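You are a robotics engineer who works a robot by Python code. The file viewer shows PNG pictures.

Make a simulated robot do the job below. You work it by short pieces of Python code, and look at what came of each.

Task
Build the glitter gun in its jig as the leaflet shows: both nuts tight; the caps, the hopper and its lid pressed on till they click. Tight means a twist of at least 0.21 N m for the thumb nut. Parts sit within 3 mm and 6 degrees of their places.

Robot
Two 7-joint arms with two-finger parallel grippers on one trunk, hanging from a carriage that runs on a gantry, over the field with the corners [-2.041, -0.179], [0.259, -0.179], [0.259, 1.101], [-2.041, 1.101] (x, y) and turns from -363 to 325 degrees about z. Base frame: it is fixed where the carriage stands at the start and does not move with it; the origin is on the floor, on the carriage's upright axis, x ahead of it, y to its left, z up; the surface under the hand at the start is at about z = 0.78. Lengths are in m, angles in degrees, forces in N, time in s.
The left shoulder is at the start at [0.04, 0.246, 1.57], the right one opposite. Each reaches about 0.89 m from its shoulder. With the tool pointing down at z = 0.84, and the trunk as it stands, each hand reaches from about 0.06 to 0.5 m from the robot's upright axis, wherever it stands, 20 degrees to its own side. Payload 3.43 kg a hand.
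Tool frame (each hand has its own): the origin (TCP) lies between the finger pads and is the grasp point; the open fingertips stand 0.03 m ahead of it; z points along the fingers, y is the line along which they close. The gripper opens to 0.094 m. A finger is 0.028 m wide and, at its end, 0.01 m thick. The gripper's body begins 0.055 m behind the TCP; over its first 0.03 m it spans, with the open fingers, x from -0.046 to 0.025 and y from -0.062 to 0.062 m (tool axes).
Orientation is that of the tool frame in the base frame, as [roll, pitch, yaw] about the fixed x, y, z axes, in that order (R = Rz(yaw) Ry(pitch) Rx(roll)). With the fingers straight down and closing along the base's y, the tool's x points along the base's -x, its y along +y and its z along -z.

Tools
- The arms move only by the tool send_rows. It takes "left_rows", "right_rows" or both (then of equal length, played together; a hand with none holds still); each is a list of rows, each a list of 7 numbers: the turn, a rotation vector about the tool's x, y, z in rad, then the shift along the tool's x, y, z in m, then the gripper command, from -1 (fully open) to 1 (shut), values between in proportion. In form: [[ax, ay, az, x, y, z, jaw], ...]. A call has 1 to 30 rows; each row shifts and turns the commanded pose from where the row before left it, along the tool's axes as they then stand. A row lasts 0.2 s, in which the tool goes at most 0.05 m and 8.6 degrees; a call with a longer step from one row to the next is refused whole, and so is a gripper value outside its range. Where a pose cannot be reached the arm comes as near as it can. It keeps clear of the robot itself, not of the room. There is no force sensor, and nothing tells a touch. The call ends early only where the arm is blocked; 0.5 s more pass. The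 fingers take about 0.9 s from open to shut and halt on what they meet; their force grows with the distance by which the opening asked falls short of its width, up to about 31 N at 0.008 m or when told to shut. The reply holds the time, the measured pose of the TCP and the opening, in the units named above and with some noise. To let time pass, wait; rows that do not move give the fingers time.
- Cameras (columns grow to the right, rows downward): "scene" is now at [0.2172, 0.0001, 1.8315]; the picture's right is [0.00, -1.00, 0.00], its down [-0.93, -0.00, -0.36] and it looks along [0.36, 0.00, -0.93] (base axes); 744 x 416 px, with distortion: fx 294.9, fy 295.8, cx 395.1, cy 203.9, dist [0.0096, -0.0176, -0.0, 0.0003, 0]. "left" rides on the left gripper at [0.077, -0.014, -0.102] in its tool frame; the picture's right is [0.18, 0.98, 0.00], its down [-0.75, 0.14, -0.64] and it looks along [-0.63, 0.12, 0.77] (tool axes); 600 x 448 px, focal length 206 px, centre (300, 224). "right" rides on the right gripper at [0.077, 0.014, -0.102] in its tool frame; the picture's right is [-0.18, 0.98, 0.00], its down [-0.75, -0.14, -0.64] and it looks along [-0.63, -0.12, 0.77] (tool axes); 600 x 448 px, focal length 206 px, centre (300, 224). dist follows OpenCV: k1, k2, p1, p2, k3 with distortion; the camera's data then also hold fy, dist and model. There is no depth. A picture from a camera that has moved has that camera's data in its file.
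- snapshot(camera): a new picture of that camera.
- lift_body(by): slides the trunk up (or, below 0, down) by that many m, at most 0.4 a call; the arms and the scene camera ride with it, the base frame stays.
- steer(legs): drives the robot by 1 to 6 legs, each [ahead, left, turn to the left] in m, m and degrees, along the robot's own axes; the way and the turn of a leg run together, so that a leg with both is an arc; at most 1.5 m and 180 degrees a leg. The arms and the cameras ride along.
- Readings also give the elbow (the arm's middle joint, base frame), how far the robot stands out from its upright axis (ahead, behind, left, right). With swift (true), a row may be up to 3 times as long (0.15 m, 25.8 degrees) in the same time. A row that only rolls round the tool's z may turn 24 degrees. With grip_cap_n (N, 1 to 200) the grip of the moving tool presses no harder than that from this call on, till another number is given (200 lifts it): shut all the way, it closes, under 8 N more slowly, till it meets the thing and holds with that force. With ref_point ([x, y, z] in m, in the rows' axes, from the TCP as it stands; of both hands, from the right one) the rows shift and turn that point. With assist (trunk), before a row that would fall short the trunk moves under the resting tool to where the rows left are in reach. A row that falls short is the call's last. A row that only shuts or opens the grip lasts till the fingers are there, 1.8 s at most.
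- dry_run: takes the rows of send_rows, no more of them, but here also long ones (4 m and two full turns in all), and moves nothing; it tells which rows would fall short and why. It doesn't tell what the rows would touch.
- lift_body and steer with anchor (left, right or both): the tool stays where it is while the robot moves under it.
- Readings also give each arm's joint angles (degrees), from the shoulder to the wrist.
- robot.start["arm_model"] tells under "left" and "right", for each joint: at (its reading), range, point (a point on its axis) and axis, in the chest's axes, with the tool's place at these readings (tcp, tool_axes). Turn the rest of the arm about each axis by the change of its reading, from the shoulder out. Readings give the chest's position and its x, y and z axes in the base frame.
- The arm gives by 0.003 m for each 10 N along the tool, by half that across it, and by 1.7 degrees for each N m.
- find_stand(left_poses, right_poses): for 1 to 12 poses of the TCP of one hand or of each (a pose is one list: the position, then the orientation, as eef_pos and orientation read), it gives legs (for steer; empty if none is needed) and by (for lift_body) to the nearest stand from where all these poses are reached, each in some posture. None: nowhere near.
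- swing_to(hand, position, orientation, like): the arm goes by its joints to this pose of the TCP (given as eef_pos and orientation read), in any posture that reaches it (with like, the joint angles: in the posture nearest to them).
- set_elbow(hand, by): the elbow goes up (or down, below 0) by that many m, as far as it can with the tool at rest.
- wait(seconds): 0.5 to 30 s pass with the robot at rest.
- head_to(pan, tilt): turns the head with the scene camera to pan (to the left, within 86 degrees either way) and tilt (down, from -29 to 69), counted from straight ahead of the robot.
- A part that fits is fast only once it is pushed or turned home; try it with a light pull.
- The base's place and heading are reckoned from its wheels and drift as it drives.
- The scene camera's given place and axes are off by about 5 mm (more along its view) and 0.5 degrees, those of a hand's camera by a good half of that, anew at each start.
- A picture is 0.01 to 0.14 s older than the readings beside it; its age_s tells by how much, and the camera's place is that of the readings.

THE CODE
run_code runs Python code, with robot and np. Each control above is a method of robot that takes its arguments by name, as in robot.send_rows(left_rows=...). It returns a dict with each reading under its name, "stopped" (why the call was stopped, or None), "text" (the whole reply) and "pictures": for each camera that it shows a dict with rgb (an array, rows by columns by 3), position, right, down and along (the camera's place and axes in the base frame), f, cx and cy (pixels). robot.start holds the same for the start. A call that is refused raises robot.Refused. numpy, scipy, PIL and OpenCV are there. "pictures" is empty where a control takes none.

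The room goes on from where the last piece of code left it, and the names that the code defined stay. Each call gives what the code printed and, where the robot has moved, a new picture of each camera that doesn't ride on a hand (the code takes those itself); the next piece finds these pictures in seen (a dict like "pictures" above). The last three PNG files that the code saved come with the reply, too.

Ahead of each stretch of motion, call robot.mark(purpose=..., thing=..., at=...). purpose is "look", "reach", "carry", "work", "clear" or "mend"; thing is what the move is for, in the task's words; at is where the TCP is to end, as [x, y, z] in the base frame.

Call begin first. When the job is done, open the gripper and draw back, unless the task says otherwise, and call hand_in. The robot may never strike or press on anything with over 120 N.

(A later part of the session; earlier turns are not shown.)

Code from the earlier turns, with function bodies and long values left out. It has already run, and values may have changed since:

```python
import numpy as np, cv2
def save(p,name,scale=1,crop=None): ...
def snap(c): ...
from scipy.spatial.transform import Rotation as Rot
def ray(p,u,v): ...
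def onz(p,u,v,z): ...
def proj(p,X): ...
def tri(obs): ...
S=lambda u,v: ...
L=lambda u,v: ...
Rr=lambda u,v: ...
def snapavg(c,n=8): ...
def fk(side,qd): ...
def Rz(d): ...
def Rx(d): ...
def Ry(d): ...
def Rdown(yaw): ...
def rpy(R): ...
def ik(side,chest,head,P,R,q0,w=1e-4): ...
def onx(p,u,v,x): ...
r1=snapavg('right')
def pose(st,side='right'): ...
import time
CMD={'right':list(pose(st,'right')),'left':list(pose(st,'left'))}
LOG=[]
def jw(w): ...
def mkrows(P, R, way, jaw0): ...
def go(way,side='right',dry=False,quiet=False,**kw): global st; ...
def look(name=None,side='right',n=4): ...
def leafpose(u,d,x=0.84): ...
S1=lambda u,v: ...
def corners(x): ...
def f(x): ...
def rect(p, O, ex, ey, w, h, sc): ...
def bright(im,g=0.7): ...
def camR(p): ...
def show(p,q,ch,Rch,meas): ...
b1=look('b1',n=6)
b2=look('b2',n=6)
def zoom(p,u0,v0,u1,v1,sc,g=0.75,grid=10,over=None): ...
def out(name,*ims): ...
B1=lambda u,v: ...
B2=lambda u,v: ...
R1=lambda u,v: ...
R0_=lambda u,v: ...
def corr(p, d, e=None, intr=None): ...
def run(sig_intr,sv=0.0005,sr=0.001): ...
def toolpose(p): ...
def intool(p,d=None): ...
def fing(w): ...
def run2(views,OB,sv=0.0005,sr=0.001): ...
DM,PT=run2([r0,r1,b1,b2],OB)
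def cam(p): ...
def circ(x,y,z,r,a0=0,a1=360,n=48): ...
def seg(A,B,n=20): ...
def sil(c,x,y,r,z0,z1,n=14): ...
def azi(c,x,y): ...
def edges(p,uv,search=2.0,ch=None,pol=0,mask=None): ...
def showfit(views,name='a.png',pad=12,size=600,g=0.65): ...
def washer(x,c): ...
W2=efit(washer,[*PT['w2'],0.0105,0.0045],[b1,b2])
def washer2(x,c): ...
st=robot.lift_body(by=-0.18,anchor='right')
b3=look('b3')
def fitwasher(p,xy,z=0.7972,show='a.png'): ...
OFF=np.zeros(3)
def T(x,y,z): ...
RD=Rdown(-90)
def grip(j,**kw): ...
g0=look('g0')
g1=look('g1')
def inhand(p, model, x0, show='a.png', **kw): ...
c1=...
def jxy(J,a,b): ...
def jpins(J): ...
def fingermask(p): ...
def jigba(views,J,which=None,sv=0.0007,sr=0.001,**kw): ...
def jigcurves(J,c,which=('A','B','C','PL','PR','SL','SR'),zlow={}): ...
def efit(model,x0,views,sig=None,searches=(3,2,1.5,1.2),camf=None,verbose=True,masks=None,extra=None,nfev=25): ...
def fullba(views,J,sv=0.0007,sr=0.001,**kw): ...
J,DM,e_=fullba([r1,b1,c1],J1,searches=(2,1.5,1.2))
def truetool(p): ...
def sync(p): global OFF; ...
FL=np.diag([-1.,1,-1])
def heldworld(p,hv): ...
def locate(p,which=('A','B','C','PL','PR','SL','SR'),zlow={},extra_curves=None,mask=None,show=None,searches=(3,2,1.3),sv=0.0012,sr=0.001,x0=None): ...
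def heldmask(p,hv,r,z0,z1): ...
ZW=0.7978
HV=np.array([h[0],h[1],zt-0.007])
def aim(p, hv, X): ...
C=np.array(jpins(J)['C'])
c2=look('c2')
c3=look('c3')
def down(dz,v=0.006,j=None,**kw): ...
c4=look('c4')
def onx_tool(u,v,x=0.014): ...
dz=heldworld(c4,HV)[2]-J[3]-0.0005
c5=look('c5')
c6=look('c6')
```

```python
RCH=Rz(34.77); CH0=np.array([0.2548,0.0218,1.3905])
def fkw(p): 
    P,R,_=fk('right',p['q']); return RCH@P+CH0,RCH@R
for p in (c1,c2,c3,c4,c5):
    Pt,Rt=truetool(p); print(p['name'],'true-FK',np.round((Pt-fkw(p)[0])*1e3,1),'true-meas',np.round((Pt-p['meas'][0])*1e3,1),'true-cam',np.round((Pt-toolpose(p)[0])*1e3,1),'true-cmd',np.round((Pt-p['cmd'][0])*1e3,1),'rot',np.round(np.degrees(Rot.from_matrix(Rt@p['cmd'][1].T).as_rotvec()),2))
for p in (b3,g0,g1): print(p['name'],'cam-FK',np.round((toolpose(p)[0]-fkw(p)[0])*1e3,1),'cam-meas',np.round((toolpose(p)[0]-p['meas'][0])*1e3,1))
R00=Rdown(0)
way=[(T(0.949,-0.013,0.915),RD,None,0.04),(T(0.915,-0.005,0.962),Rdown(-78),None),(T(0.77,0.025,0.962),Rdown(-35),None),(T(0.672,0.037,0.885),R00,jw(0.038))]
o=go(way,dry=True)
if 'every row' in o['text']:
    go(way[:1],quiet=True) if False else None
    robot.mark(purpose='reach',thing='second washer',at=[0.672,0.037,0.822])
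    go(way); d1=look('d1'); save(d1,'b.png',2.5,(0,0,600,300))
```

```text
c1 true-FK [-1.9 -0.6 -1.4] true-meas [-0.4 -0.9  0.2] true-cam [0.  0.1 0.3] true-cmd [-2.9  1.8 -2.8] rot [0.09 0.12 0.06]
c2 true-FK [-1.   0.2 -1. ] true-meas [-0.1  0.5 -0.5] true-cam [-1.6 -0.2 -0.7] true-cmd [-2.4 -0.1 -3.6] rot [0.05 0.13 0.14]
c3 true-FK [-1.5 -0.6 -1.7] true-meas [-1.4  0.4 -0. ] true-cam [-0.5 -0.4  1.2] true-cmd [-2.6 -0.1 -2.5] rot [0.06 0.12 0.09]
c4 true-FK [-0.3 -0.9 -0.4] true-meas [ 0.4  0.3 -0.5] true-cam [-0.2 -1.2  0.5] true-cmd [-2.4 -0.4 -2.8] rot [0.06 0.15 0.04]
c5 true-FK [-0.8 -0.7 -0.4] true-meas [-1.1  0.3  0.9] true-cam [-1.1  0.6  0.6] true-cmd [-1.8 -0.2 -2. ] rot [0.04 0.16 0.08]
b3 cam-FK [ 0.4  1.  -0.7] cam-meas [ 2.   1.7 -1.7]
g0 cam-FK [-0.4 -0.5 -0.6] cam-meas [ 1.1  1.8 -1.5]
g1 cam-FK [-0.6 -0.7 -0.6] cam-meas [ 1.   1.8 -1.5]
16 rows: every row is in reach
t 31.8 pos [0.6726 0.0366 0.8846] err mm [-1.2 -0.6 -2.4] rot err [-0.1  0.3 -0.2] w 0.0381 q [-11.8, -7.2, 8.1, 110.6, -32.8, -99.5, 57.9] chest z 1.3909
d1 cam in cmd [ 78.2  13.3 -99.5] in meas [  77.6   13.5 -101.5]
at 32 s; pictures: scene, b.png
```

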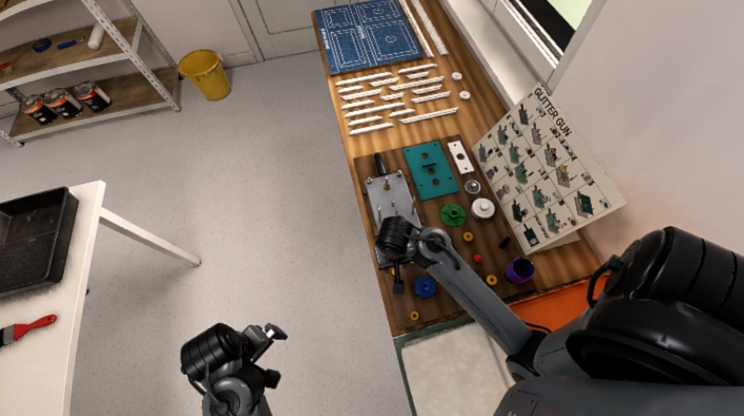

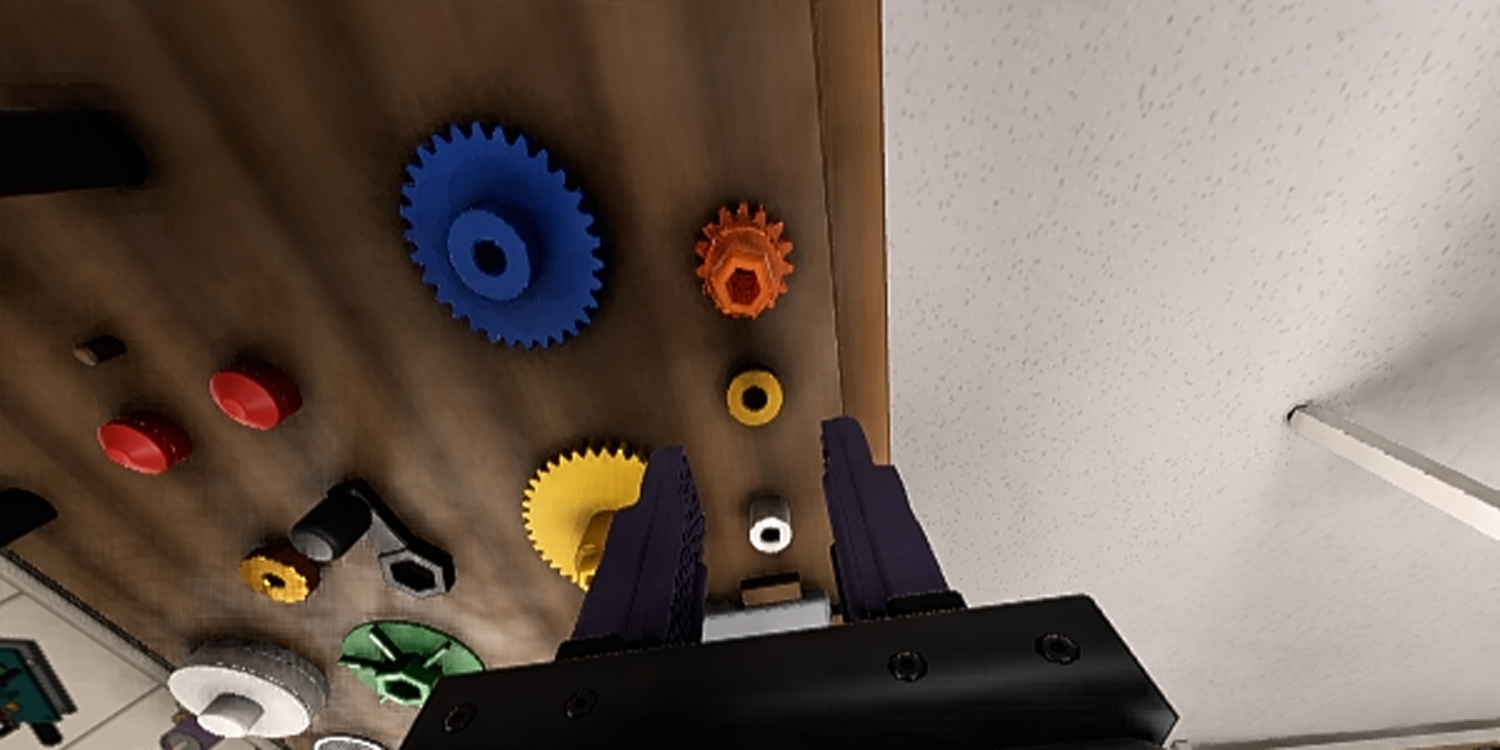

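```python
def fuse(p,usecmd=True):
    Pc=toolpose(p)[0]
    if abs(p['chest'][2]-1.3905)<0.003: Pf=fkw(p)[0]
    else: Pf=fkw(p)[0]+[0,0,p['chest'][2]-1.3905]
    est=[Pc+[-0.0003,-0.0002,0.0003],p['meas'][0]+[0,0,-0.0003],Pf+[-0.0009,-0.0004,-0.0008]]
    if usecmd: est.append(p['cmd'][0]+CO)
    P=np.mean(est,0); p['e']=np.r_[0,0,0,P-Pc]; print('fused',np.round(P,4),'spread',np.round(np.std(est,0)*1e3,1)); return sync(p)
CO=np.array([-0.002,0.0003,-0.0025])
fuse(d1); w=fitwasher(d1,PT['w3'],ZW)
go([(T(w[0],w[1],0.835),R00,None,0.03),(T(w[0],w[1],0.8222),R00,None,0.008)])
d2=look('d2'); fuse(d2); w_=fitwasher(d2,w,ZW); print(np.round((w_[:2]-truetool(d2)[0][:2])*1e3,1))
```

```text
fused [0.6719 0.037  0.8844] spread [0.4 0.8 0.1]
fit [0.6704 0.0366 0.0107 0.0048] n 72 / 72 mad px 0.13
t 33.0 pos [0.6705 0.0364 0.8239] err mm [-1.8 -0.3 -0.9] rot err [-0.1  0.3 -0.3] w 0.0381 q [-11.9, -0.2, 3.1, 100.7, -30.6, -88.9, 62.5] chest z 1.3909
d2 cam in cmd [  78.6   13.6 -100. ] in meas [  77.4   13.3 -100.5]
fused [0.6704 0.0364 0.8229] spread [0.4 0.4 0.5]
fit [0.6703 0.0371 0.0108 0.0045] n 72 / 72 mad px 0.26
[-0.1  0.7]
at 33 s; pictures: scene, a.png
```

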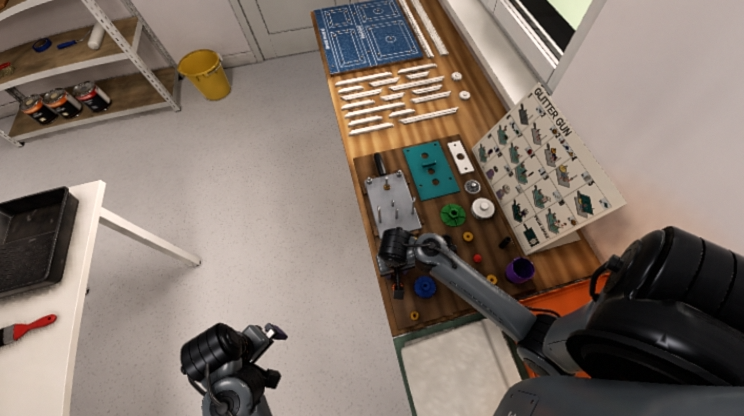

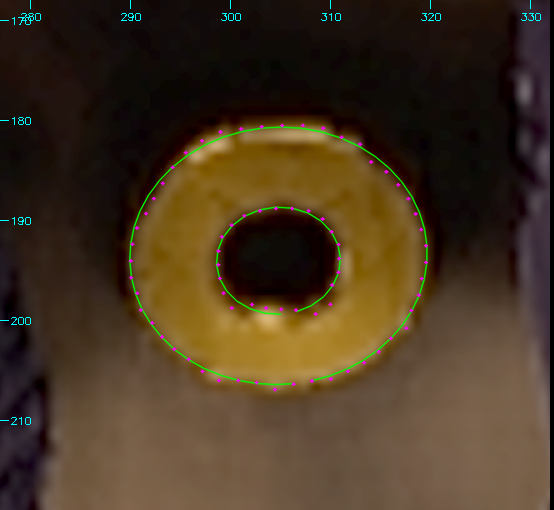

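```python
grip(1.0); d3=look('d3')
zt=ZW-truetool(d2)[0][2]
h=inhand(d3,lambda x,c: washer([x[0],x[1],zt,x[2],x[3]],c),[0,0,0.0108,0.005],show=None)
HV=np.array([h[0],h[1],zt-0.007]); print(HV)
B=np.array(jpins(J)['B']); A=np.array(jpins(J)['A'])
robot.mark(purpose='carry',thing='second washer',at=[0.879,-0.013,0.835])
way=[(T(0.671,0.037,0.86),R00,None,0.04),(T(0.73,0.02,0.935),R00,None),(T(0.79,0.0,0.958),R00,None),(T(0.872,-0.013,0.958),R00,None),(T(B[0],B[1],0.93),R00,None),(T(B[0],B[1],B[2]+0.008-HV[2]),R00,None,0.03)]
o=go(way,dry=True)
if 'every row' in o['text'] and 0.017<st['right_gripper_width']<0.024:
    go(way); d4=look('d4'); locate(d4,mask=heldmask(d4,HV,0.011,HV[2],HV[2]+0.007),show='a.png')
    print('held-pin mm',np.round((heldworld(d4,HV)-B)*1e3,2))
    inhand(d4,lambda x,c: washer([x[0],x[1],zt,x[2],x[3]],c),[0,0,0.0108,0.005],show='b.png')
```

```text
t 34.0 pos [0.6704 0.0366 0.8239] err mm [-1.9 -0.1 -0.9] rot err [-0.1  0.3 -0.3] w 0.0206 q [-11.9, -0.2, 3.1, 100.7, -30.6, -88.8, 62.5] chest z 1.3909
d3 cam in cmd [  78.6   13.7 -100. ] in meas [  77.3   13.2 -100.5]
fit [-0.      0.      0.011   0.0044] n 63 / 72 mad px 0.35
[-0.0000415   0.00000301 -0.03208786]
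11 rows: every row is in reach
t 36.7 pos [ 0.8797 -0.0138  0.871 ] err mm [-1.4 -1.4 -3. ] rot err [ 0.   0.2 -0.3] w 0.0206 q [14.9, 4.3, 21.8, 77.7, -24.9, -93.7, 37.8] chest z 1.3896
d4 cam in cmd [ 75.3  15.6 -99.2] in meas [  74.3   16.6 -101.9]
locate [-0.19 -0.03 -0.  ] [-0.83 -0.79 -0.92] n 235 mad 0.21 tool [ 0.8813 -0.0125  0.8701]
held-pin mm [1.9  0.28 5.96]
fit [0.0006 0.0001 0.0105 0.005 ] n 57 / 72 mad px 0.26
at 37 s; pictures: scene, a.png, b.png
```

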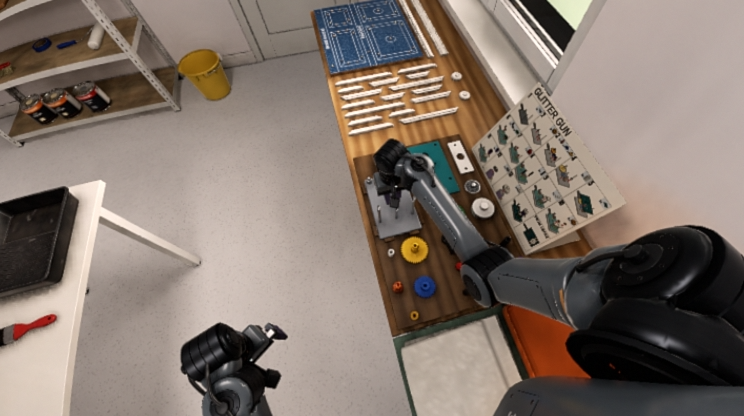

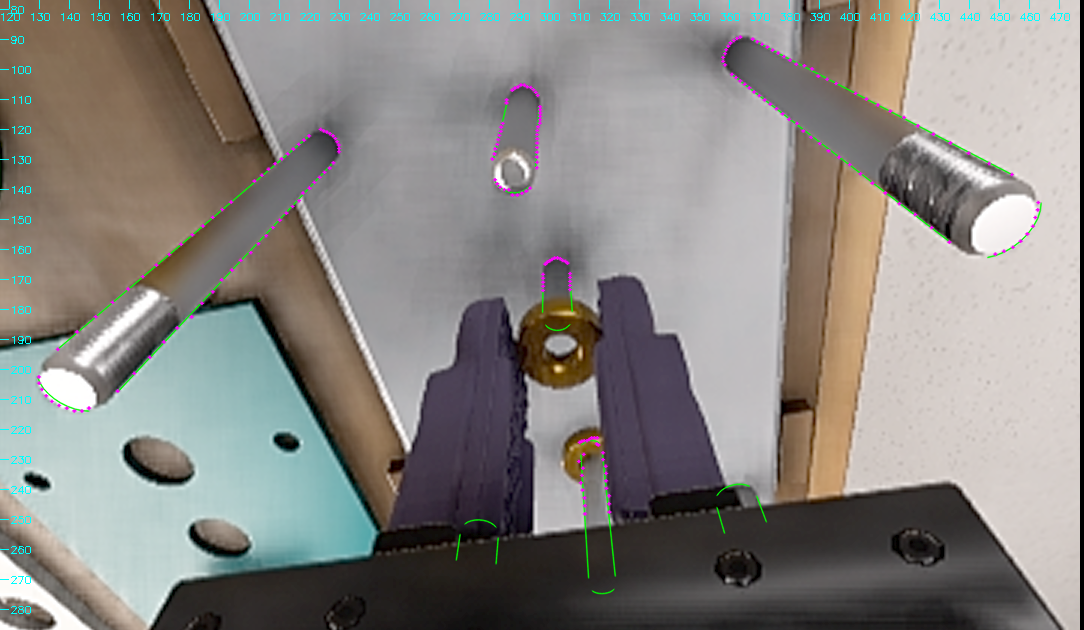

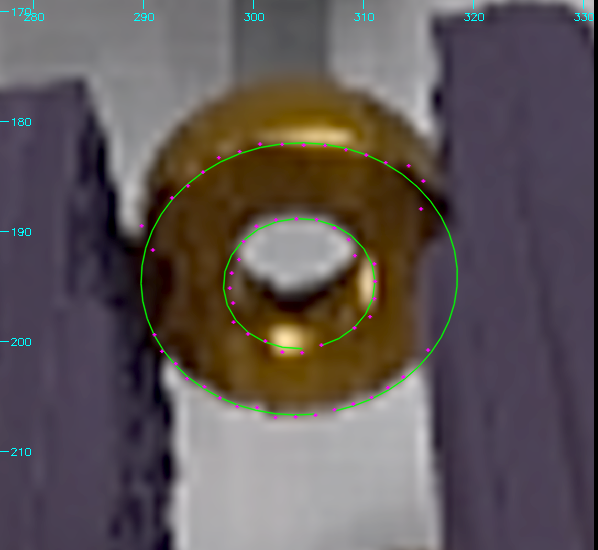

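```python
HV1=np.array([-0.0006,0.0001,-0.0307])
for p in (c1,c2,c3,c4,c5): p['mask']=heldmask(p,HV1,0.011,HV1[2],HV1[2]+0.007)
d4['mask']=heldmask(d4,HV,0.011,HV[2],HV[2]+0.007); d4['jopt']=dict(which=('A','B','C','PL','PR'),zlow={'C':0.813})
c5['jopt']=dict(which=('A','B','C','PL','PR','SL','SR'),zlow={'C':0.813})
_fm=fingermask
def fingermask(p): return _fm(p)|p['mask'] if 'mask' in p else _fm(p)
t0=time.time()
VJ=[r1,b1,c1,c2,c5,d4]
J,DM,e_=fullba(VJ,J,searches=(2,1.3)); print(time.time()-t0)
for p,e in zip(VJ,e_): p['e']=e
B=np.array(jpins(J)['B'])
print('held-pin mm',np.round((heldworld(d4,HV)-B)*1e3,2))
inhand(d4,lambda x,c: washer([x[0],x[1],zt,x[2],x[3]],c),[0,0,0.0108,0.005],show=None)
inhand(d3,lambda x,c: washer([x[0],x[1],zt,x[2],x[3]],c),[0,0,0.0108,0.005],show=None)
```

```text
J [ 0.8348 -0.0127  0.002   0.8031  0.0449  0.1147  0.0529  0.      0.1505  0.0518  0.0039  0.8613  0.8317  0.8651  0.9135  0.814   0.0077  0.0039]
d [0.2  0.13 0.08] [-3.07  0.76 -2.57  0.08  0.    1.63] tips [-0.1 -0.3  0.2  0.   0.2  0.  -0.1 -0.1  0.   0.2  0.   0.1] mad 0.17722130948100243
[[ 0.08  0.03  0.05  0.9  -0.3   0.2 ]
 [ 0.1   0.04  0.02  0.1   0.4   0.2 ]
 [-0.01 -0.08  0.02  0.5   0.3   0.6 ]
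 [ 0.    0.02 -0.01 -0.8  -0.1  -0.5 ]
 [-0.07  0.03 -0.1  -0.5   0.5   0.1 ]
 [-0.13  0.01  0.   -0.2  -0.8  -0.7 ]]
18.41740131378174
held-pin mm [1.99 0.27 6.47]
fit [0.0007 0.0001 0.0105 0.005 ] n 57 / 72 mad px 0.25
fit [-0.      0.      0.011   0.0045] n 64 / 72 mad px 0.37
at 37 s; pictures: none, as the robot has not moved
```

```python
HV[0]=0.0002
JO=dict(which=('A','B','C','PL','PR'),zlow={'C':0.813})
def check(name,X,hv,r,hgt,jo,show=None):
    p=look(name); p['mask']=heldmask(p,hv,r,hv[2],hv[2]+hgt); locate(p,**jo,show=show)
    d=(heldworld(p,hv)-np.array(X))*1e3; print('held-target mm',np.round(d,2)); return p,d
go([(aim(d4,HV,B+[0,0,0.002]),R00,None)])
p,d=check('d5',B,HV,0.011,0.007,JO)
if np.hypot(*d[:2])<0.9:
    down(d[2]*1e-3+0.010,0.004)
    p,d=check('d6',B,HV,0.011,0.007,JO)
out('a.png',zoom(d4,270,150,340,220,9),zoom(p,270,150,340,220,9))
```

```text
t 37.2 pos [ 0.8784 -0.0135  0.8671] err mm [-0.5 -0.8 -2.5] rot err [ 0.   0.2 -0.3] w 0.0206 q [14.4, 4.3, 21.6, 77.7, -24.8, -93.1, 37.9] chest z 1.3896
d5 cam in cmd [ 77.6  13.  -99. ] in meas [  77.5   13.4 -101.2]
locate [-0.06 -0.07  0.  ] [ 1.62  2.01 -0.44] n 189 mad 0.19 tool [ 0.8795 -0.0123  0.8661]
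held-target mm [-0.04  0.39  2.31]
t 38.3 pos [ 0.8787 -0.0144  0.857 ] err mm [-0.2 -1.7 -0.2] rot err [ 0.  -0.  -0.3] w 0.0206 q [14.0, 4.8, 20.6, 76.2, -24.3, -91.2, 38.2] chest z 1.3907
d6 cam in cmd [  78.7   14.3 -100.4] in meas [  78.6   15.6 -100.6]
locate [-0.03 -0.18  0.03] [1.91 0.49 0.39] n 155 mad 0.16 tool [ 0.8794 -0.0126  0.8565]
held-target mm [ 0.12  0.11 -7.29]
at 38 s; pictures: scene, a.png
```

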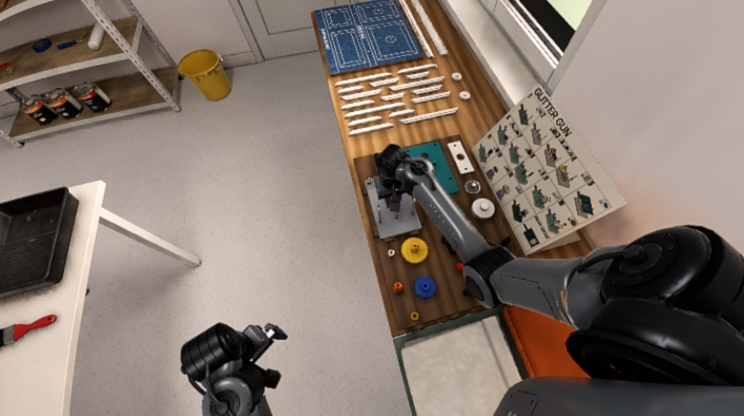

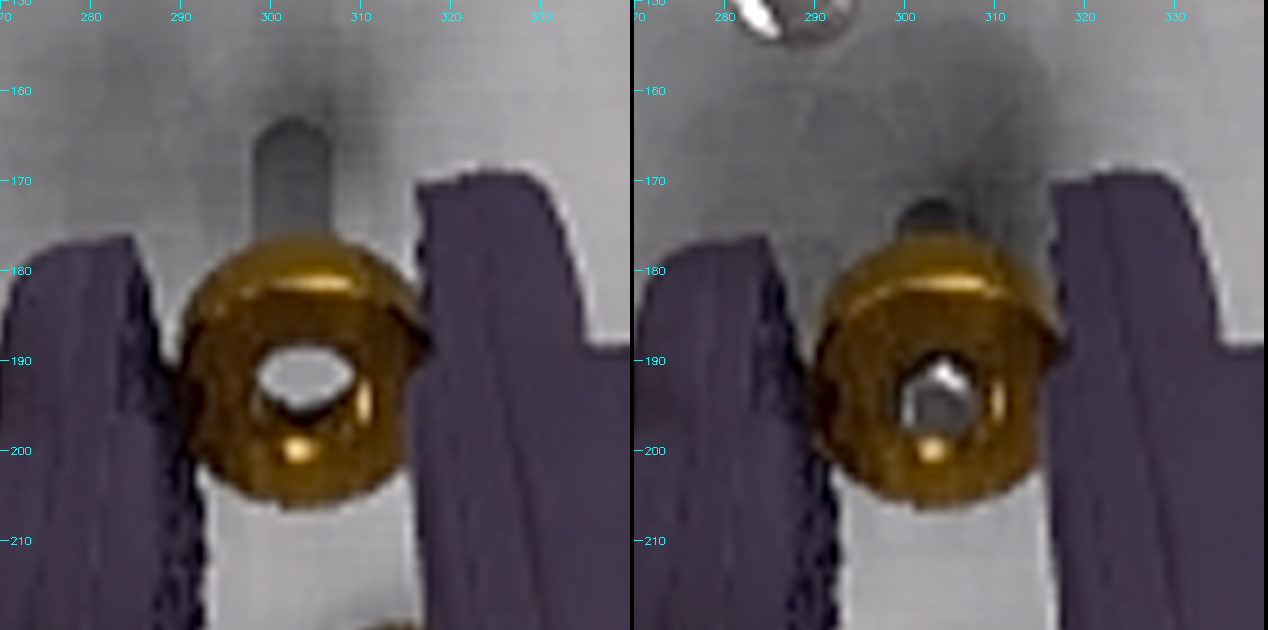

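```python
d6=p
out('a.png',zoom(d6,0,0,600,448,2)); print(st['text'])
for q_ in LOG[-3:]: print(q_['name'],np.round((truetool(q_)[0]-q_['cmd'][0])*1e3,1),np.round((fkw(q_)[0]-q_['cmd'][0])*1e3,1),q_['chest'])
save(snapavg('scene'),'b.png',8,(345,125,455,250))
```

```text
t: 38.3
left_eef_pos: [0.5471, 0.3798, 0.9285]
left_orientation: [-180.0, 0.0, -145.3]
left_gripper_width: 0.0941
left_joint angles: [5.5, -1.4, -16.4, 99.1, 0.8, -104.8, 15.7]
left_elbow: [0.2045, 0.2663, 1.0573]
right_eef_pos: [0.8787, -0.0144, 0.857]
right_orientation: [180.0, 0.0, 179.7]
right_gripper_width: 0.0206
right_joint angles: [14.0, 4.8, 20.6, 76.2, -24.3, -91.2, 38.2]
right_elbow: [0.5421, -0.1257, 1.0713]
right joints allow a turn about the tool's z of: [300.0, -300.0]
trunk travel left (down, up): [-0.543, 0.238]
robot x, y, heading: [0.2549, 0.0224, 34.6]
stands out: [0.541, 0.094, 0.304, 0.438]
chest position: [0.2555, 0.0209, 1.3907]
chest axes: [[0.8215, 0.5702, 0.0004], [-0.5702, 0.8215, -0.0005], [-0.0006, 0.0002, 1.0]]
head pan, tilt: [-50.1, 62.0]
d4 [ 0.8  0.1 -3.8] [ 0.6 -0.1 -2.9] [0.2543 0.0206 1.3896]
d5 [ 0.6  0.4 -3.5] [ 0.4 -0.2 -2.4] [0.2543 0.0206 1.3896]
d6 [ 0.5  0.1 -0.8] [-1.5  0.6 -1.4] [0.2555 0.0209 1.3907]
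at 38 s; pictures: a.png, b.png
```

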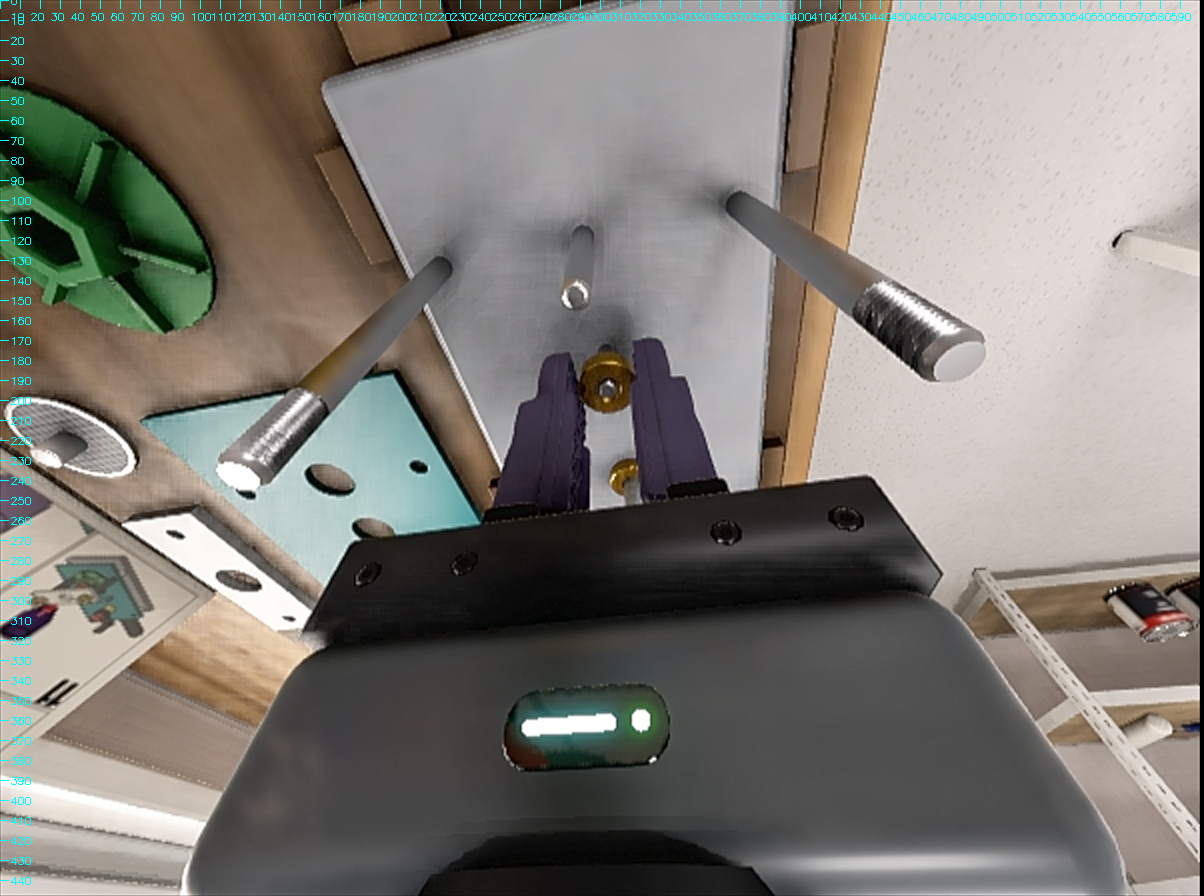

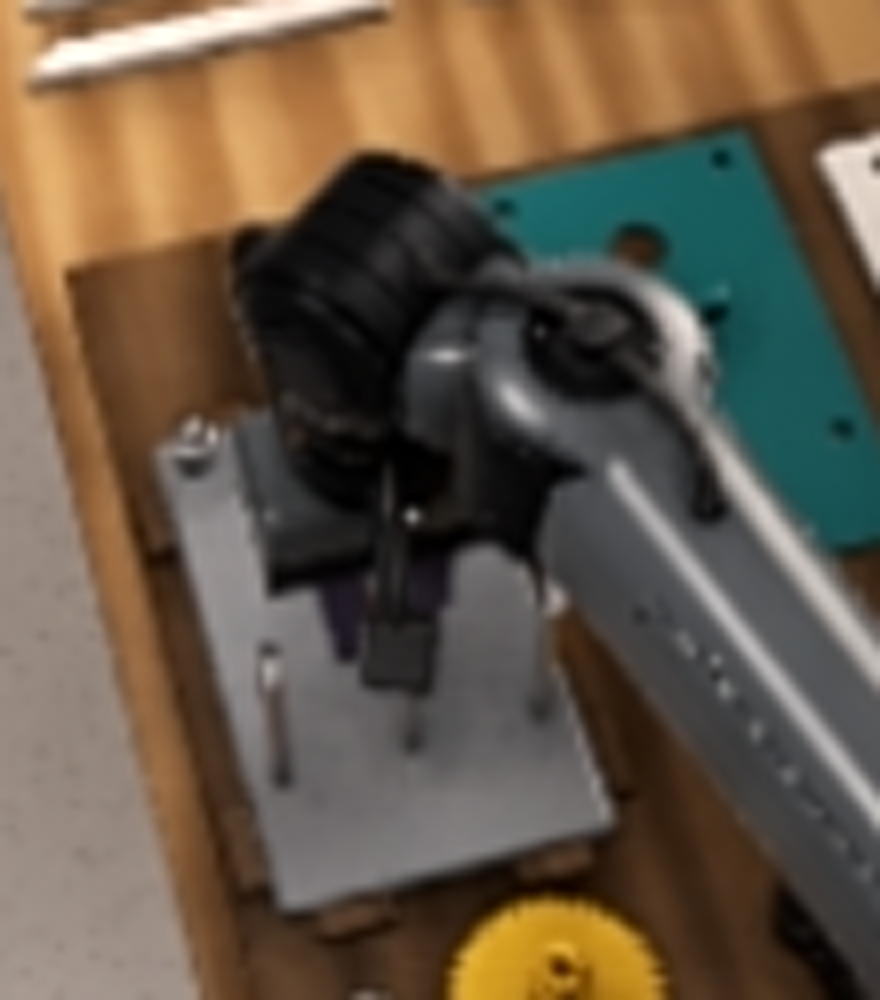

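```python
p,d=check('d6b',B,HV,0.011,0.007,JO)
down(0.006,0.003)
p,d=check('d7',B,HV,0.011,0.007,JO); print(st['chest position'],st['chest axes'],np.round((truetool(p)[0]-p['cmd'][0])*1e3,1))
out('a.png',zoom(d6,270,150,340,220,9),zoom(p,270,150,340,220,9))
```

```text
d6b cam in cmd [  78.7   14.3 -100.4] in meas [  78.6   15.6 -100.6]
locate [-0.03 -0.17  0.03] [1.95 0.48 0.39] n 155 mad 0.16 tool [ 0.8794 -0.0126  0.8565]
held-target mm [ 0.12  0.11 -7.3 ]
t 39.0 pos [ 0.8777 -0.0132  0.8503] err mm [-1.2 -0.5 -0.9] rot err [-0.1  0.  -0.3] w 0.0206 q [14.1, 5.3, 20.0, 75.0, -24.0, -90.1, 38.4] chest z 1.3907
d7 cam in cmd [ 78.5  14.5 -99.9] in meas [  77.4   14.4 -100.8]
locate [ 0.1  -0.14 -0.18] [0.38 0.78 0.05] n 83 mad 0.55 tool [ 0.878  -0.0123  0.8496]
held-target mm [ -1.4    0.35 -14.21]
[0.2554, 0.0208, 1.3907] [[0.8215, 0.5702, 0.0002], [-0.5702, 0.8215, -0.0005], [-0.0005, 0.0003, 1.0]] [-0.9  0.4 -1.7]
at 39 s; pictures: scene, a.png
```

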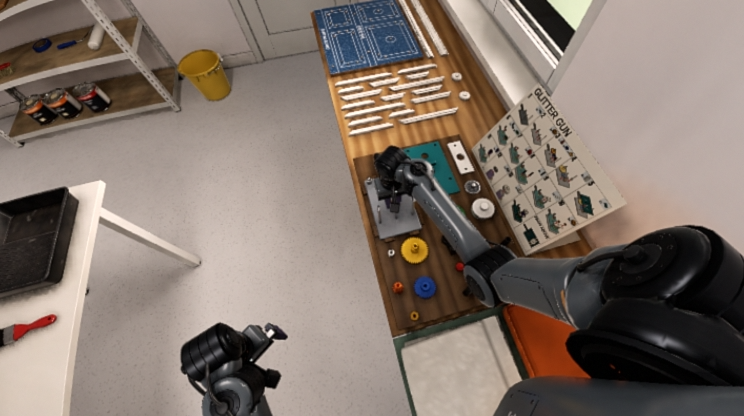

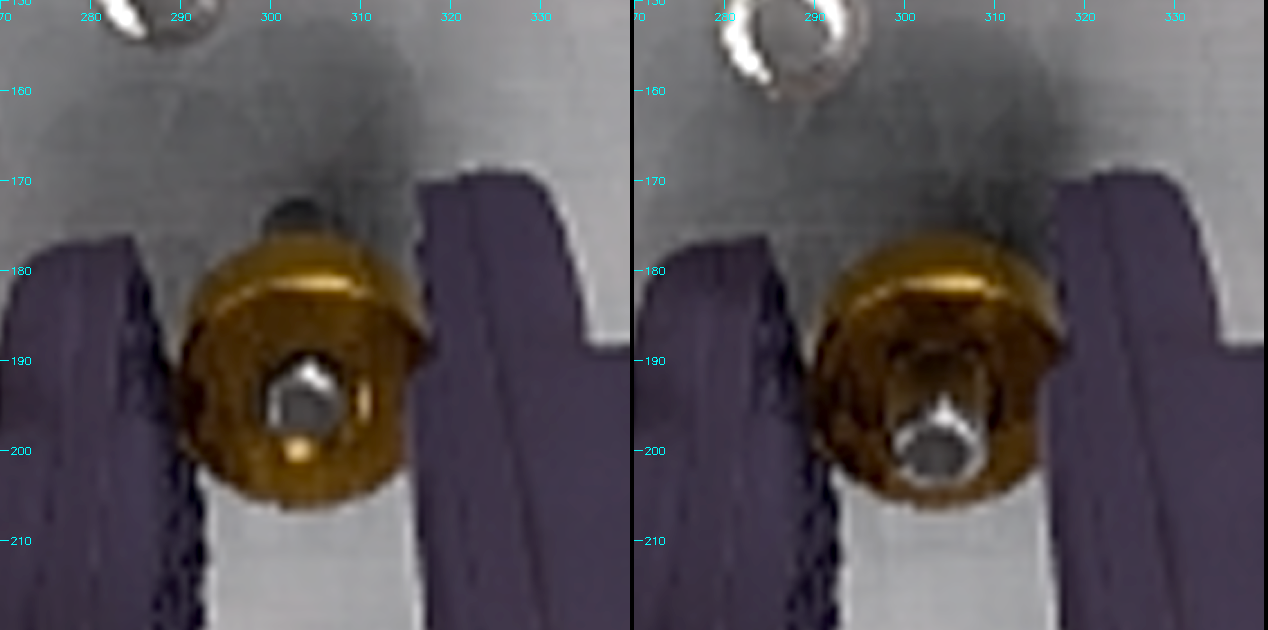

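```python
def locate(p,which=('A','B','C','PL','PR','SL','SR'),zlow={},extra_curves=None,show=None,searches=(5,3,2,1.3),sv=0.0015,sr=0.0015,mask=None):
    if mask is not None: p['mask']=mask
    m=fingermask(p); p['jopt']=dict(which=which,zlow=zlow)
    Pc=toolpose(p)[0]; starts=[np.zeros(3),p['meas'][0]-Pc,p['cmd'][0]+OFF-Pc]; best=None
    starts=[np.mean(starts,0)]+starts
    for s_ in starts:
        if np.abs(s_).max()>0.006: continue
        e=efit(lambda x,c:jigcurves(J,c,which,zlow)+(extra_curves(c) if extra_curves else []),np.r_[0,0,0,s_],[p],sig=[sr]*3+[sv]*3,camf=lambda x,i,p:corr(p,DM,x),verbose=False,masks=[m],searches=searches)
        sc=efit.n-efit.cost/2
        if best is None or sc>best[0]: best=(sc,e,efit.n,efit.mad,efit.over)
    _,e,n,mad,efit.over=best
    p['e']=e; print('locate',np.round(np.degrees(e[:3]),2),np.round(e[3:]*1e3,2),'n',n,'mad',round(mad,2),'tool',np.round(truetool(p)[0],4),'-cmd',np.round((truetool(p)[0]-p['cmd'][0])*1e3,1))
    if show: showfit([p],show,size=1300)
    return sync(p)
locate(p,**JO); z=heldworld(p,HV)[2]; print(heldworld(p,HV)-B)
down(z-J[3]-0.0003,0.006)
p,d=check('d8',[B[0],B[1],J[3]],HV,0.011,0.007,JO)
if d[2]<3:
    robot.mark(purpose='clear',thing='second washer',at=[0.879,-0.013,0.93])
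    grip(jw(0.038)); d9=look('d9')
    robot.mark(purpose='reach',thing='third washer',at=[0.543,0.019,0.822])
    way=[(T(B[0],B[1],0.925),R00,None,0.04),(T(0.865,-0.013,0.958),R00,None),(T(0.78,-0.005,0.958),R00,None),(T(0.543,0.0195,0.88),R00,None)]
    o=go(way,dry=True)
    if 'every row' in o['text']:
        go(way); e1=look('e1'); save(e1,'b.png',2.5,(0,0,600,300)); fuse(e1); w=fitwasher(e1,W2,ZW,show=None)
    out('a.png',zoom(d9,260,150,350,250,7))
```

```text
locate [-0.03  0.04 -0.  ] [2.36 0.69 0.86] n 186 mad 0.18 tool [ 0.8796 -0.0124  0.8502] -cmd [ 0.8  0.3 -1.1]
[ 0.00017856  0.0001932  -0.01362334]
t 40.0 pos [ 0.8785 -0.0138  0.8359] err mm [-0.4 -1.1 -0.7] rot err [ 0.  -0.  -0.2] w 0.0206 q [14.0, 6.0, 19.0, 72.4, -23.3, -87.5, 38.4] chest z 1.3907
d8 cam in cmd [ 77.9  14.1 -99.5] in meas [  77.6   14.9 -100.2]
locate [-0.04 -0.01  0.07] [1.63 0.63 0.96] n 188 mad 0.18 tool [ 0.8796 -0.0125  0.8353] -cmd [ 0.7  0.2 -1.3]
held-target mm [0.2  0.19 0.08]
t 40.7 pos [ 0.8771 -0.0124  0.8338] err mm [-1.8  0.3 -2.8] rot err [ 0.  -0.  -0.2] w 0.0377 q [13.8, 6.0, 18.9, 72.6, -23.3, -87.4, 38.5] chest z 1.3907
d9 cam in cmd [ 79.4  14.  -98.1] in meas [  77.6   13.4 -100.9]
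12 rows: every row is in reach
t 43.7 pos [0.5385 0.0185 0.8788] err mm [-3.8 -0.8 -2.5] rot err [ 0.  -0.  -0.3] w 0.0377 q [-30.8, 4.1, -9.6, 123.6, -29.6, -93.0, 74.9] chest z 1.3905
e1 cam in cmd [ 79.8  15.9 -99.6] in meas [  76.1   16.3 -102.1]
fused [0.5391 0.0195 0.8789] spread [0.8 0.7 0.3]
fit [0.5415 0.019  0.0107 0.0047] n 72 / 72 mad px 0.18
at 44 s; pictures: scene, b.png, a.png
```

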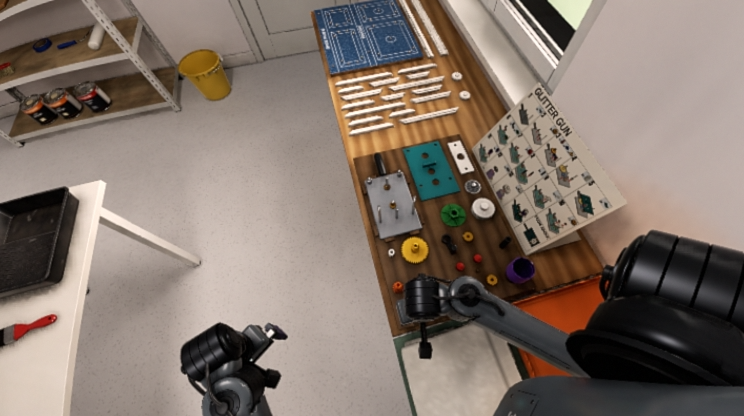

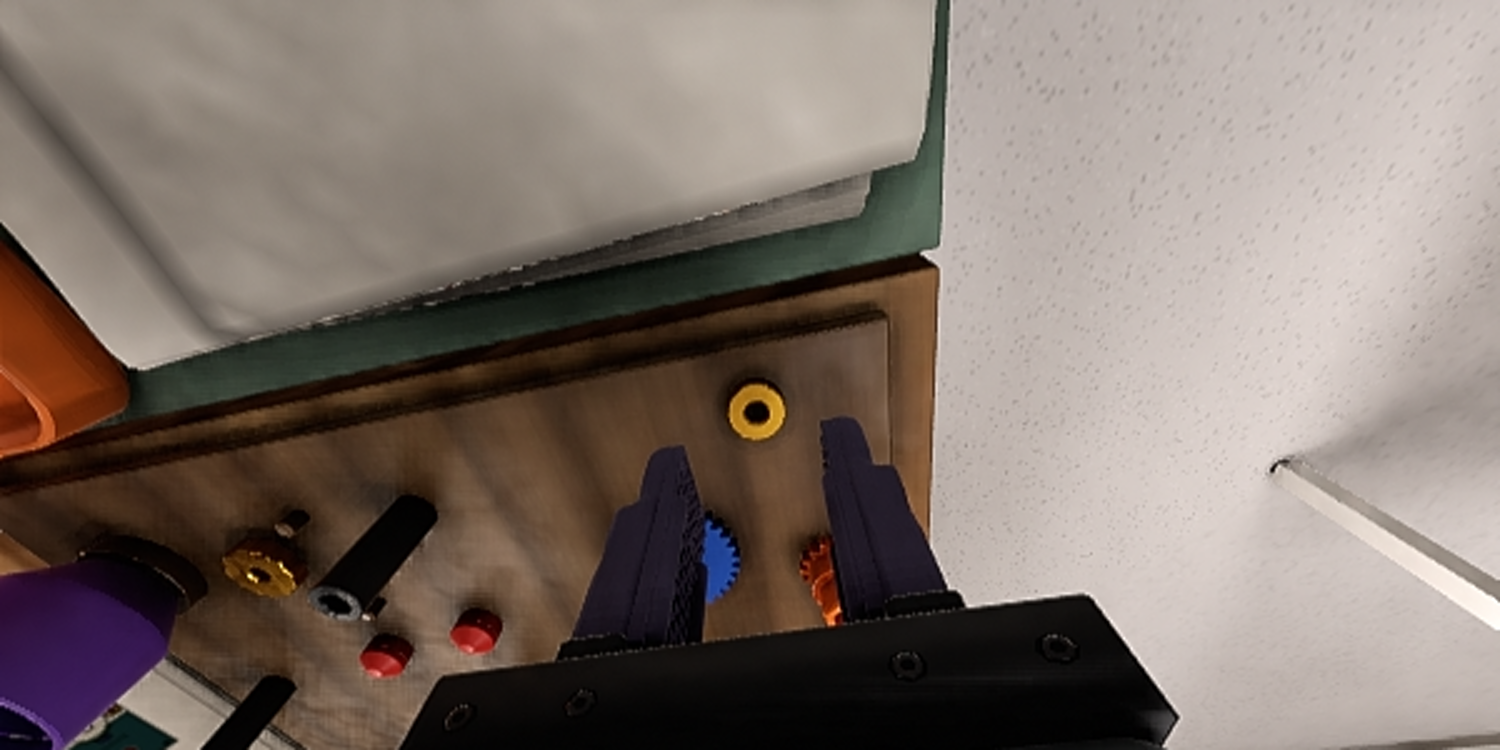

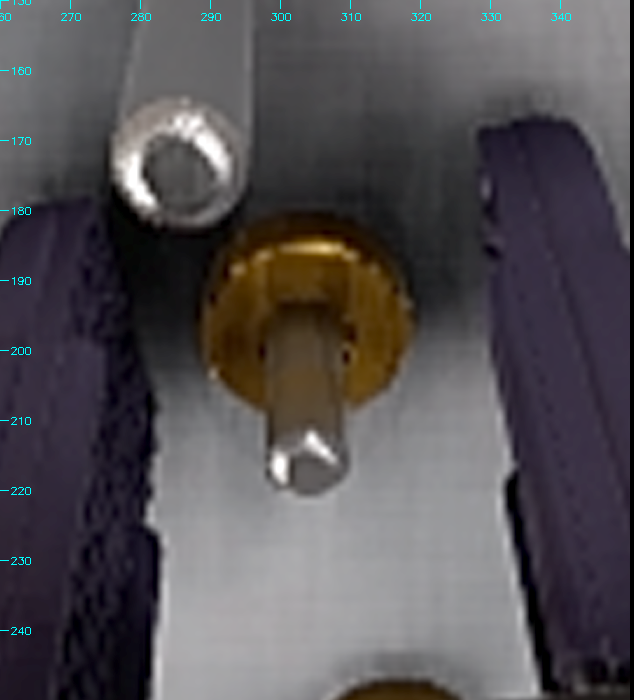

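```python
go([(T(w[0]-0.005,w[1],0.835),R00,None,0.03),(T(w[0]-0.005,w[1],0.8225),R00,None,0.008)])
e2=look('e2'); fuse(e2); w_=fitwasher(e2,w,ZW,show=None); dd=(w_[:2]-truetool(e2)[0][:2])*1e3; print(np.round(dd,1))
if abs(dd[1])<2.5 and 2<dd[0]<8:
    grip(1.0); e3=look('e3')
    zt=ZW-truetool(e2)[0][2]
    h=inhand(e3,lambda x,c: washer([x[0],x[1],zt,x[2],x[3]],c),[dd[0]*1e-3,0,0.0108,0.005],show='b.png')
    HV=np.array([h[0],h[1],zt-0.007]); print(HV)
    A=np.array(jpins(J)['A']); OFF=np.array([-0.0012,0.0002,-0.0028])
    def Th(X,R,hv): return np.array(X)-R@FL@np.array(hv)-OFF
    robot.mark(purpose='carry',thing='third washer',at=[0.835,-0.008,0.835])
    way=[(T(0.538,0.019,0.86),R00,None,0.04),(T(0.65,0.01,0.92),Rdown(-35),None),(T(0.78,-0.004,0.957),Rdown(-80),None),(Th(A+[0,0,0.06],RD,HV),RD,None),(Th(A+[0,0,0.007],RD,HV),RD,None,0.03)]
    o=go(way,dry=True)
    if 'every row' in o['text'] and 0.017<st['right_gripper_width']<0.024:
        go(way); JO=dict(which=('A','B','C','PL','PR','SL','SR'),zlow={'C':0.813,'B':0.813})
        p,d=check('e4',A,HV,0.011,0.007,JO,show='a.png')
```

```text
t 45.0 pos [0.5365 0.019  0.8243] err mm [-3.2  0.2 -0.6] rot err [ 0.  -0.  -0.2] w 0.0377 q [-27.7, 11.5, -15.2, 114.2, -27.0, -83.9, 80.6] chest z 1.3905
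e2 cam in cmd [  80.8   14.4 -101.1] in meas [  77.6   13.9 -101.7]
fused [0.5365 0.0188 0.8236] spread [0.8 0.3 0.7]
fit [0.5416 0.0191 0.0107 0.0048] n 72 / 72 mad px 0.23
[5.1 0.3]
t 45.9 pos [0.5365 0.019  0.8242] err mm [-3.2  0.2 -0.7] rot err [ 0.  -0.  -0.2] w 0.0207 q [-27.7, 11.5, -15.2, 114.2, -27.0, -83.9, 80.6] chest z 1.3905
e3 cam in cmd [  80.8   14.4 -101. ] in meas [  77.6   13.9 -101.7]
fit [0.0052 0.     0.0107 0.0048] n 63 / 72 mad px 0.33
[ 0.00522685  0.00001258 -0.0328175 ]
16 rows: every row is in reach
t 49.6 pos [ 0.8351 -0.0082  0.9016] err mm [-0.9 -0.5 -2.4] rot err [ 0.1 -0.  -0.1] w 0.0207 q [7.0, 2.0, 14.0, 93.2, 1.4, -100.4, 109.3] chest z 1.3906
e4 cam in cmd [  75.2   12.8 -100.2] in meas [  75.9   13.6 -102.5]
locate [ 0.15  0.06 -0.02] [ 1.86  1.07 -0.56] n 250 mad 0.26 tool [ 0.8362 -0.0082  0.9017] -cmd [ 0.2 -0.4 -2.3]
held-target mm [ 1.43 -0.57  7.48]
at 50 s; pictures: scene, b.png, a.png
```

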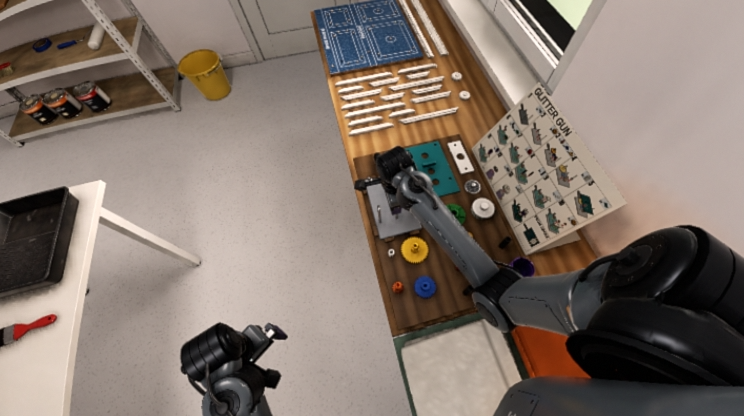

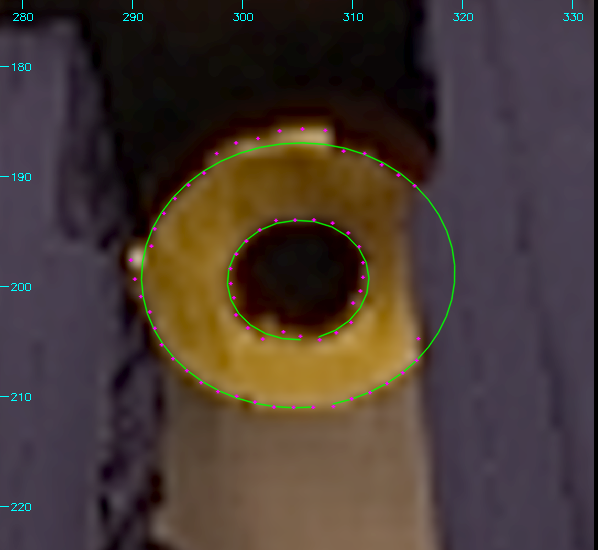

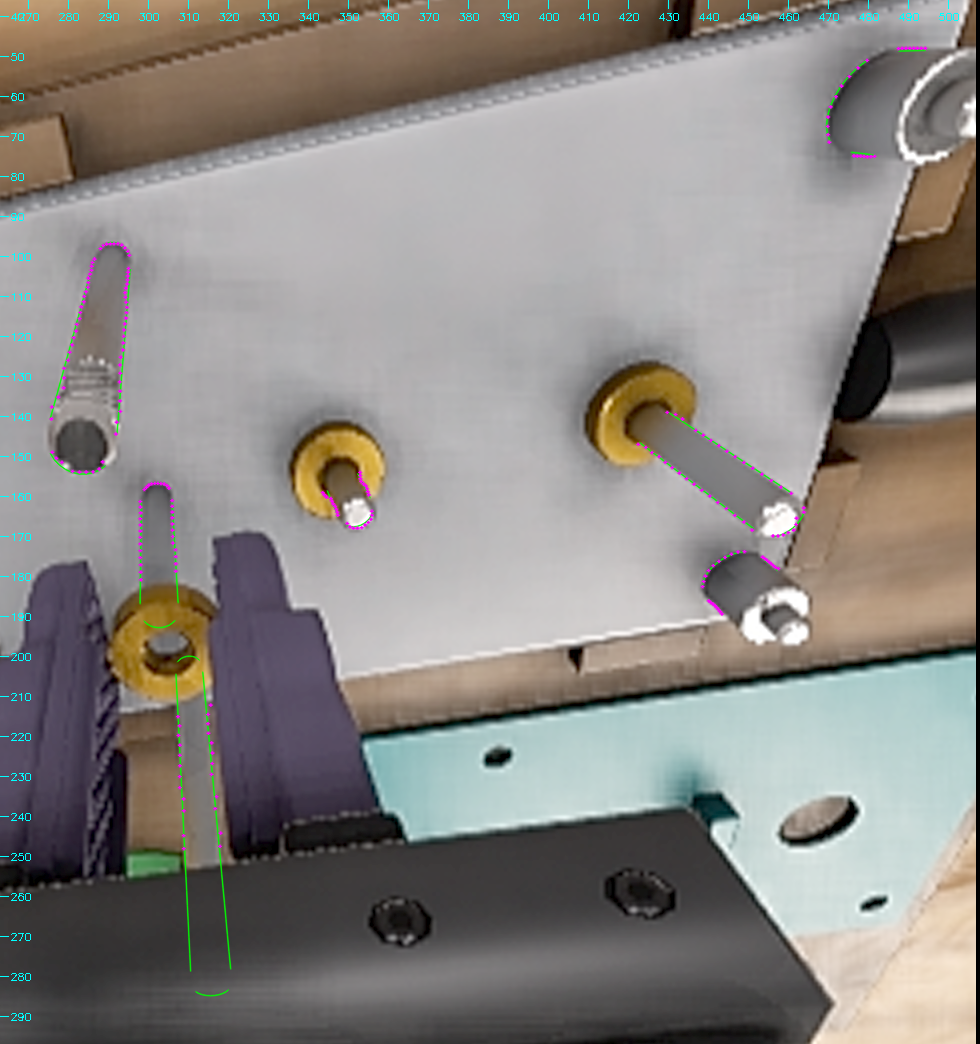

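```python
go([(aim(p,HV,A+[0,0,0.002]),RD,None)])
p,d=check('e5',A,HV,0.011,0.007,JO)
if np.hypot(*d[:2])<0.9:
    go([(aim(p,HV,A+[0,0,-0.008]),RD,None,0.004)])
    p,d=check('e6',A,HV,0.011,0.007,JO); e6=p
    if d[2]<-5.5:
        go([(aim(p,HV,[A[0],A[1],0.821]),RD,None,0.009)])
        p,d=check('e7',[A[0],A[1],J[3]],HV,0.011,0.007,JO,show='b.png')
    out('a.png',zoom(e6,270,150,340,220,9),zoom(p,270,150,340,220,9))
```

```text
t 50.4 pos [ 0.8335 -0.0073  0.8963] err mm [-1.  -0.2 -2.2] rot err [ 0.1  0.1 -0.1] w 0.0207 q [6.7, 1.9, 13.9, 92.6, 1.5, -99.6, 109.3] chest z 1.3896
e5 cam in cmd [ 76.1  13.3 -98.3] in meas [  76.5   14.  -100.4]
locate [ 0.14  0.07 -0.  ] [ 1.33 -0.09  1.4 ] n 247 mad 0.22 tool [ 0.8346 -0.0078  0.8962] -cmd [ 0.1 -0.7 -2.3]
held-target mm [-0.18 -0.22  2.04]
t 51.3 pos [ 0.8335 -0.0081  0.8866] err mm [-1.2 -1.2 -1.8] rot err [ 0.   0.  -0.1] w 0.0207 q [6.6, 2.0, 13.6, 91.1, 1.7, -98.0, 109.4] chest z 1.3896
e6 cam in cmd [ 77.2  14.1 -98.3] in meas [  78.4   15.2 -100.1]
locate [ 0.02 -0.06  0.04] [ 0.29 -1.19  1.87] n 238 mad 0.24 tool [ 0.8346 -0.0078  0.8867] -cmd [-0.1 -0.9 -1.7]
held-target mm [-0.21 -0.25 -7.44]
t 52.6 pos [ 0.8328 -0.0074  0.8551] err mm [-2.1 -0.7 -0.4] rot err [-0.  -0.1 -0.1] w 0.0207 q [6.5, 1.8, 13.6, 86.2, 2.2, -93.0, 109.0] chest z 1.3896
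e7 cam in cmd [  76.8   11.5 -101.3] in meas [  77.5   13.6 -101.7]
locate [-0.06 -0.03  0.04] [ 2.59 -0.13 -0.31] n 218 mad 0.24 tool [ 0.8345 -0.0075  0.855 ] -cmd [-0.4 -0.8 -0.5]
held-target mm [-0.21 -0.1  19.12]
at 53 s; pictures: scene, b.png, a.png
```

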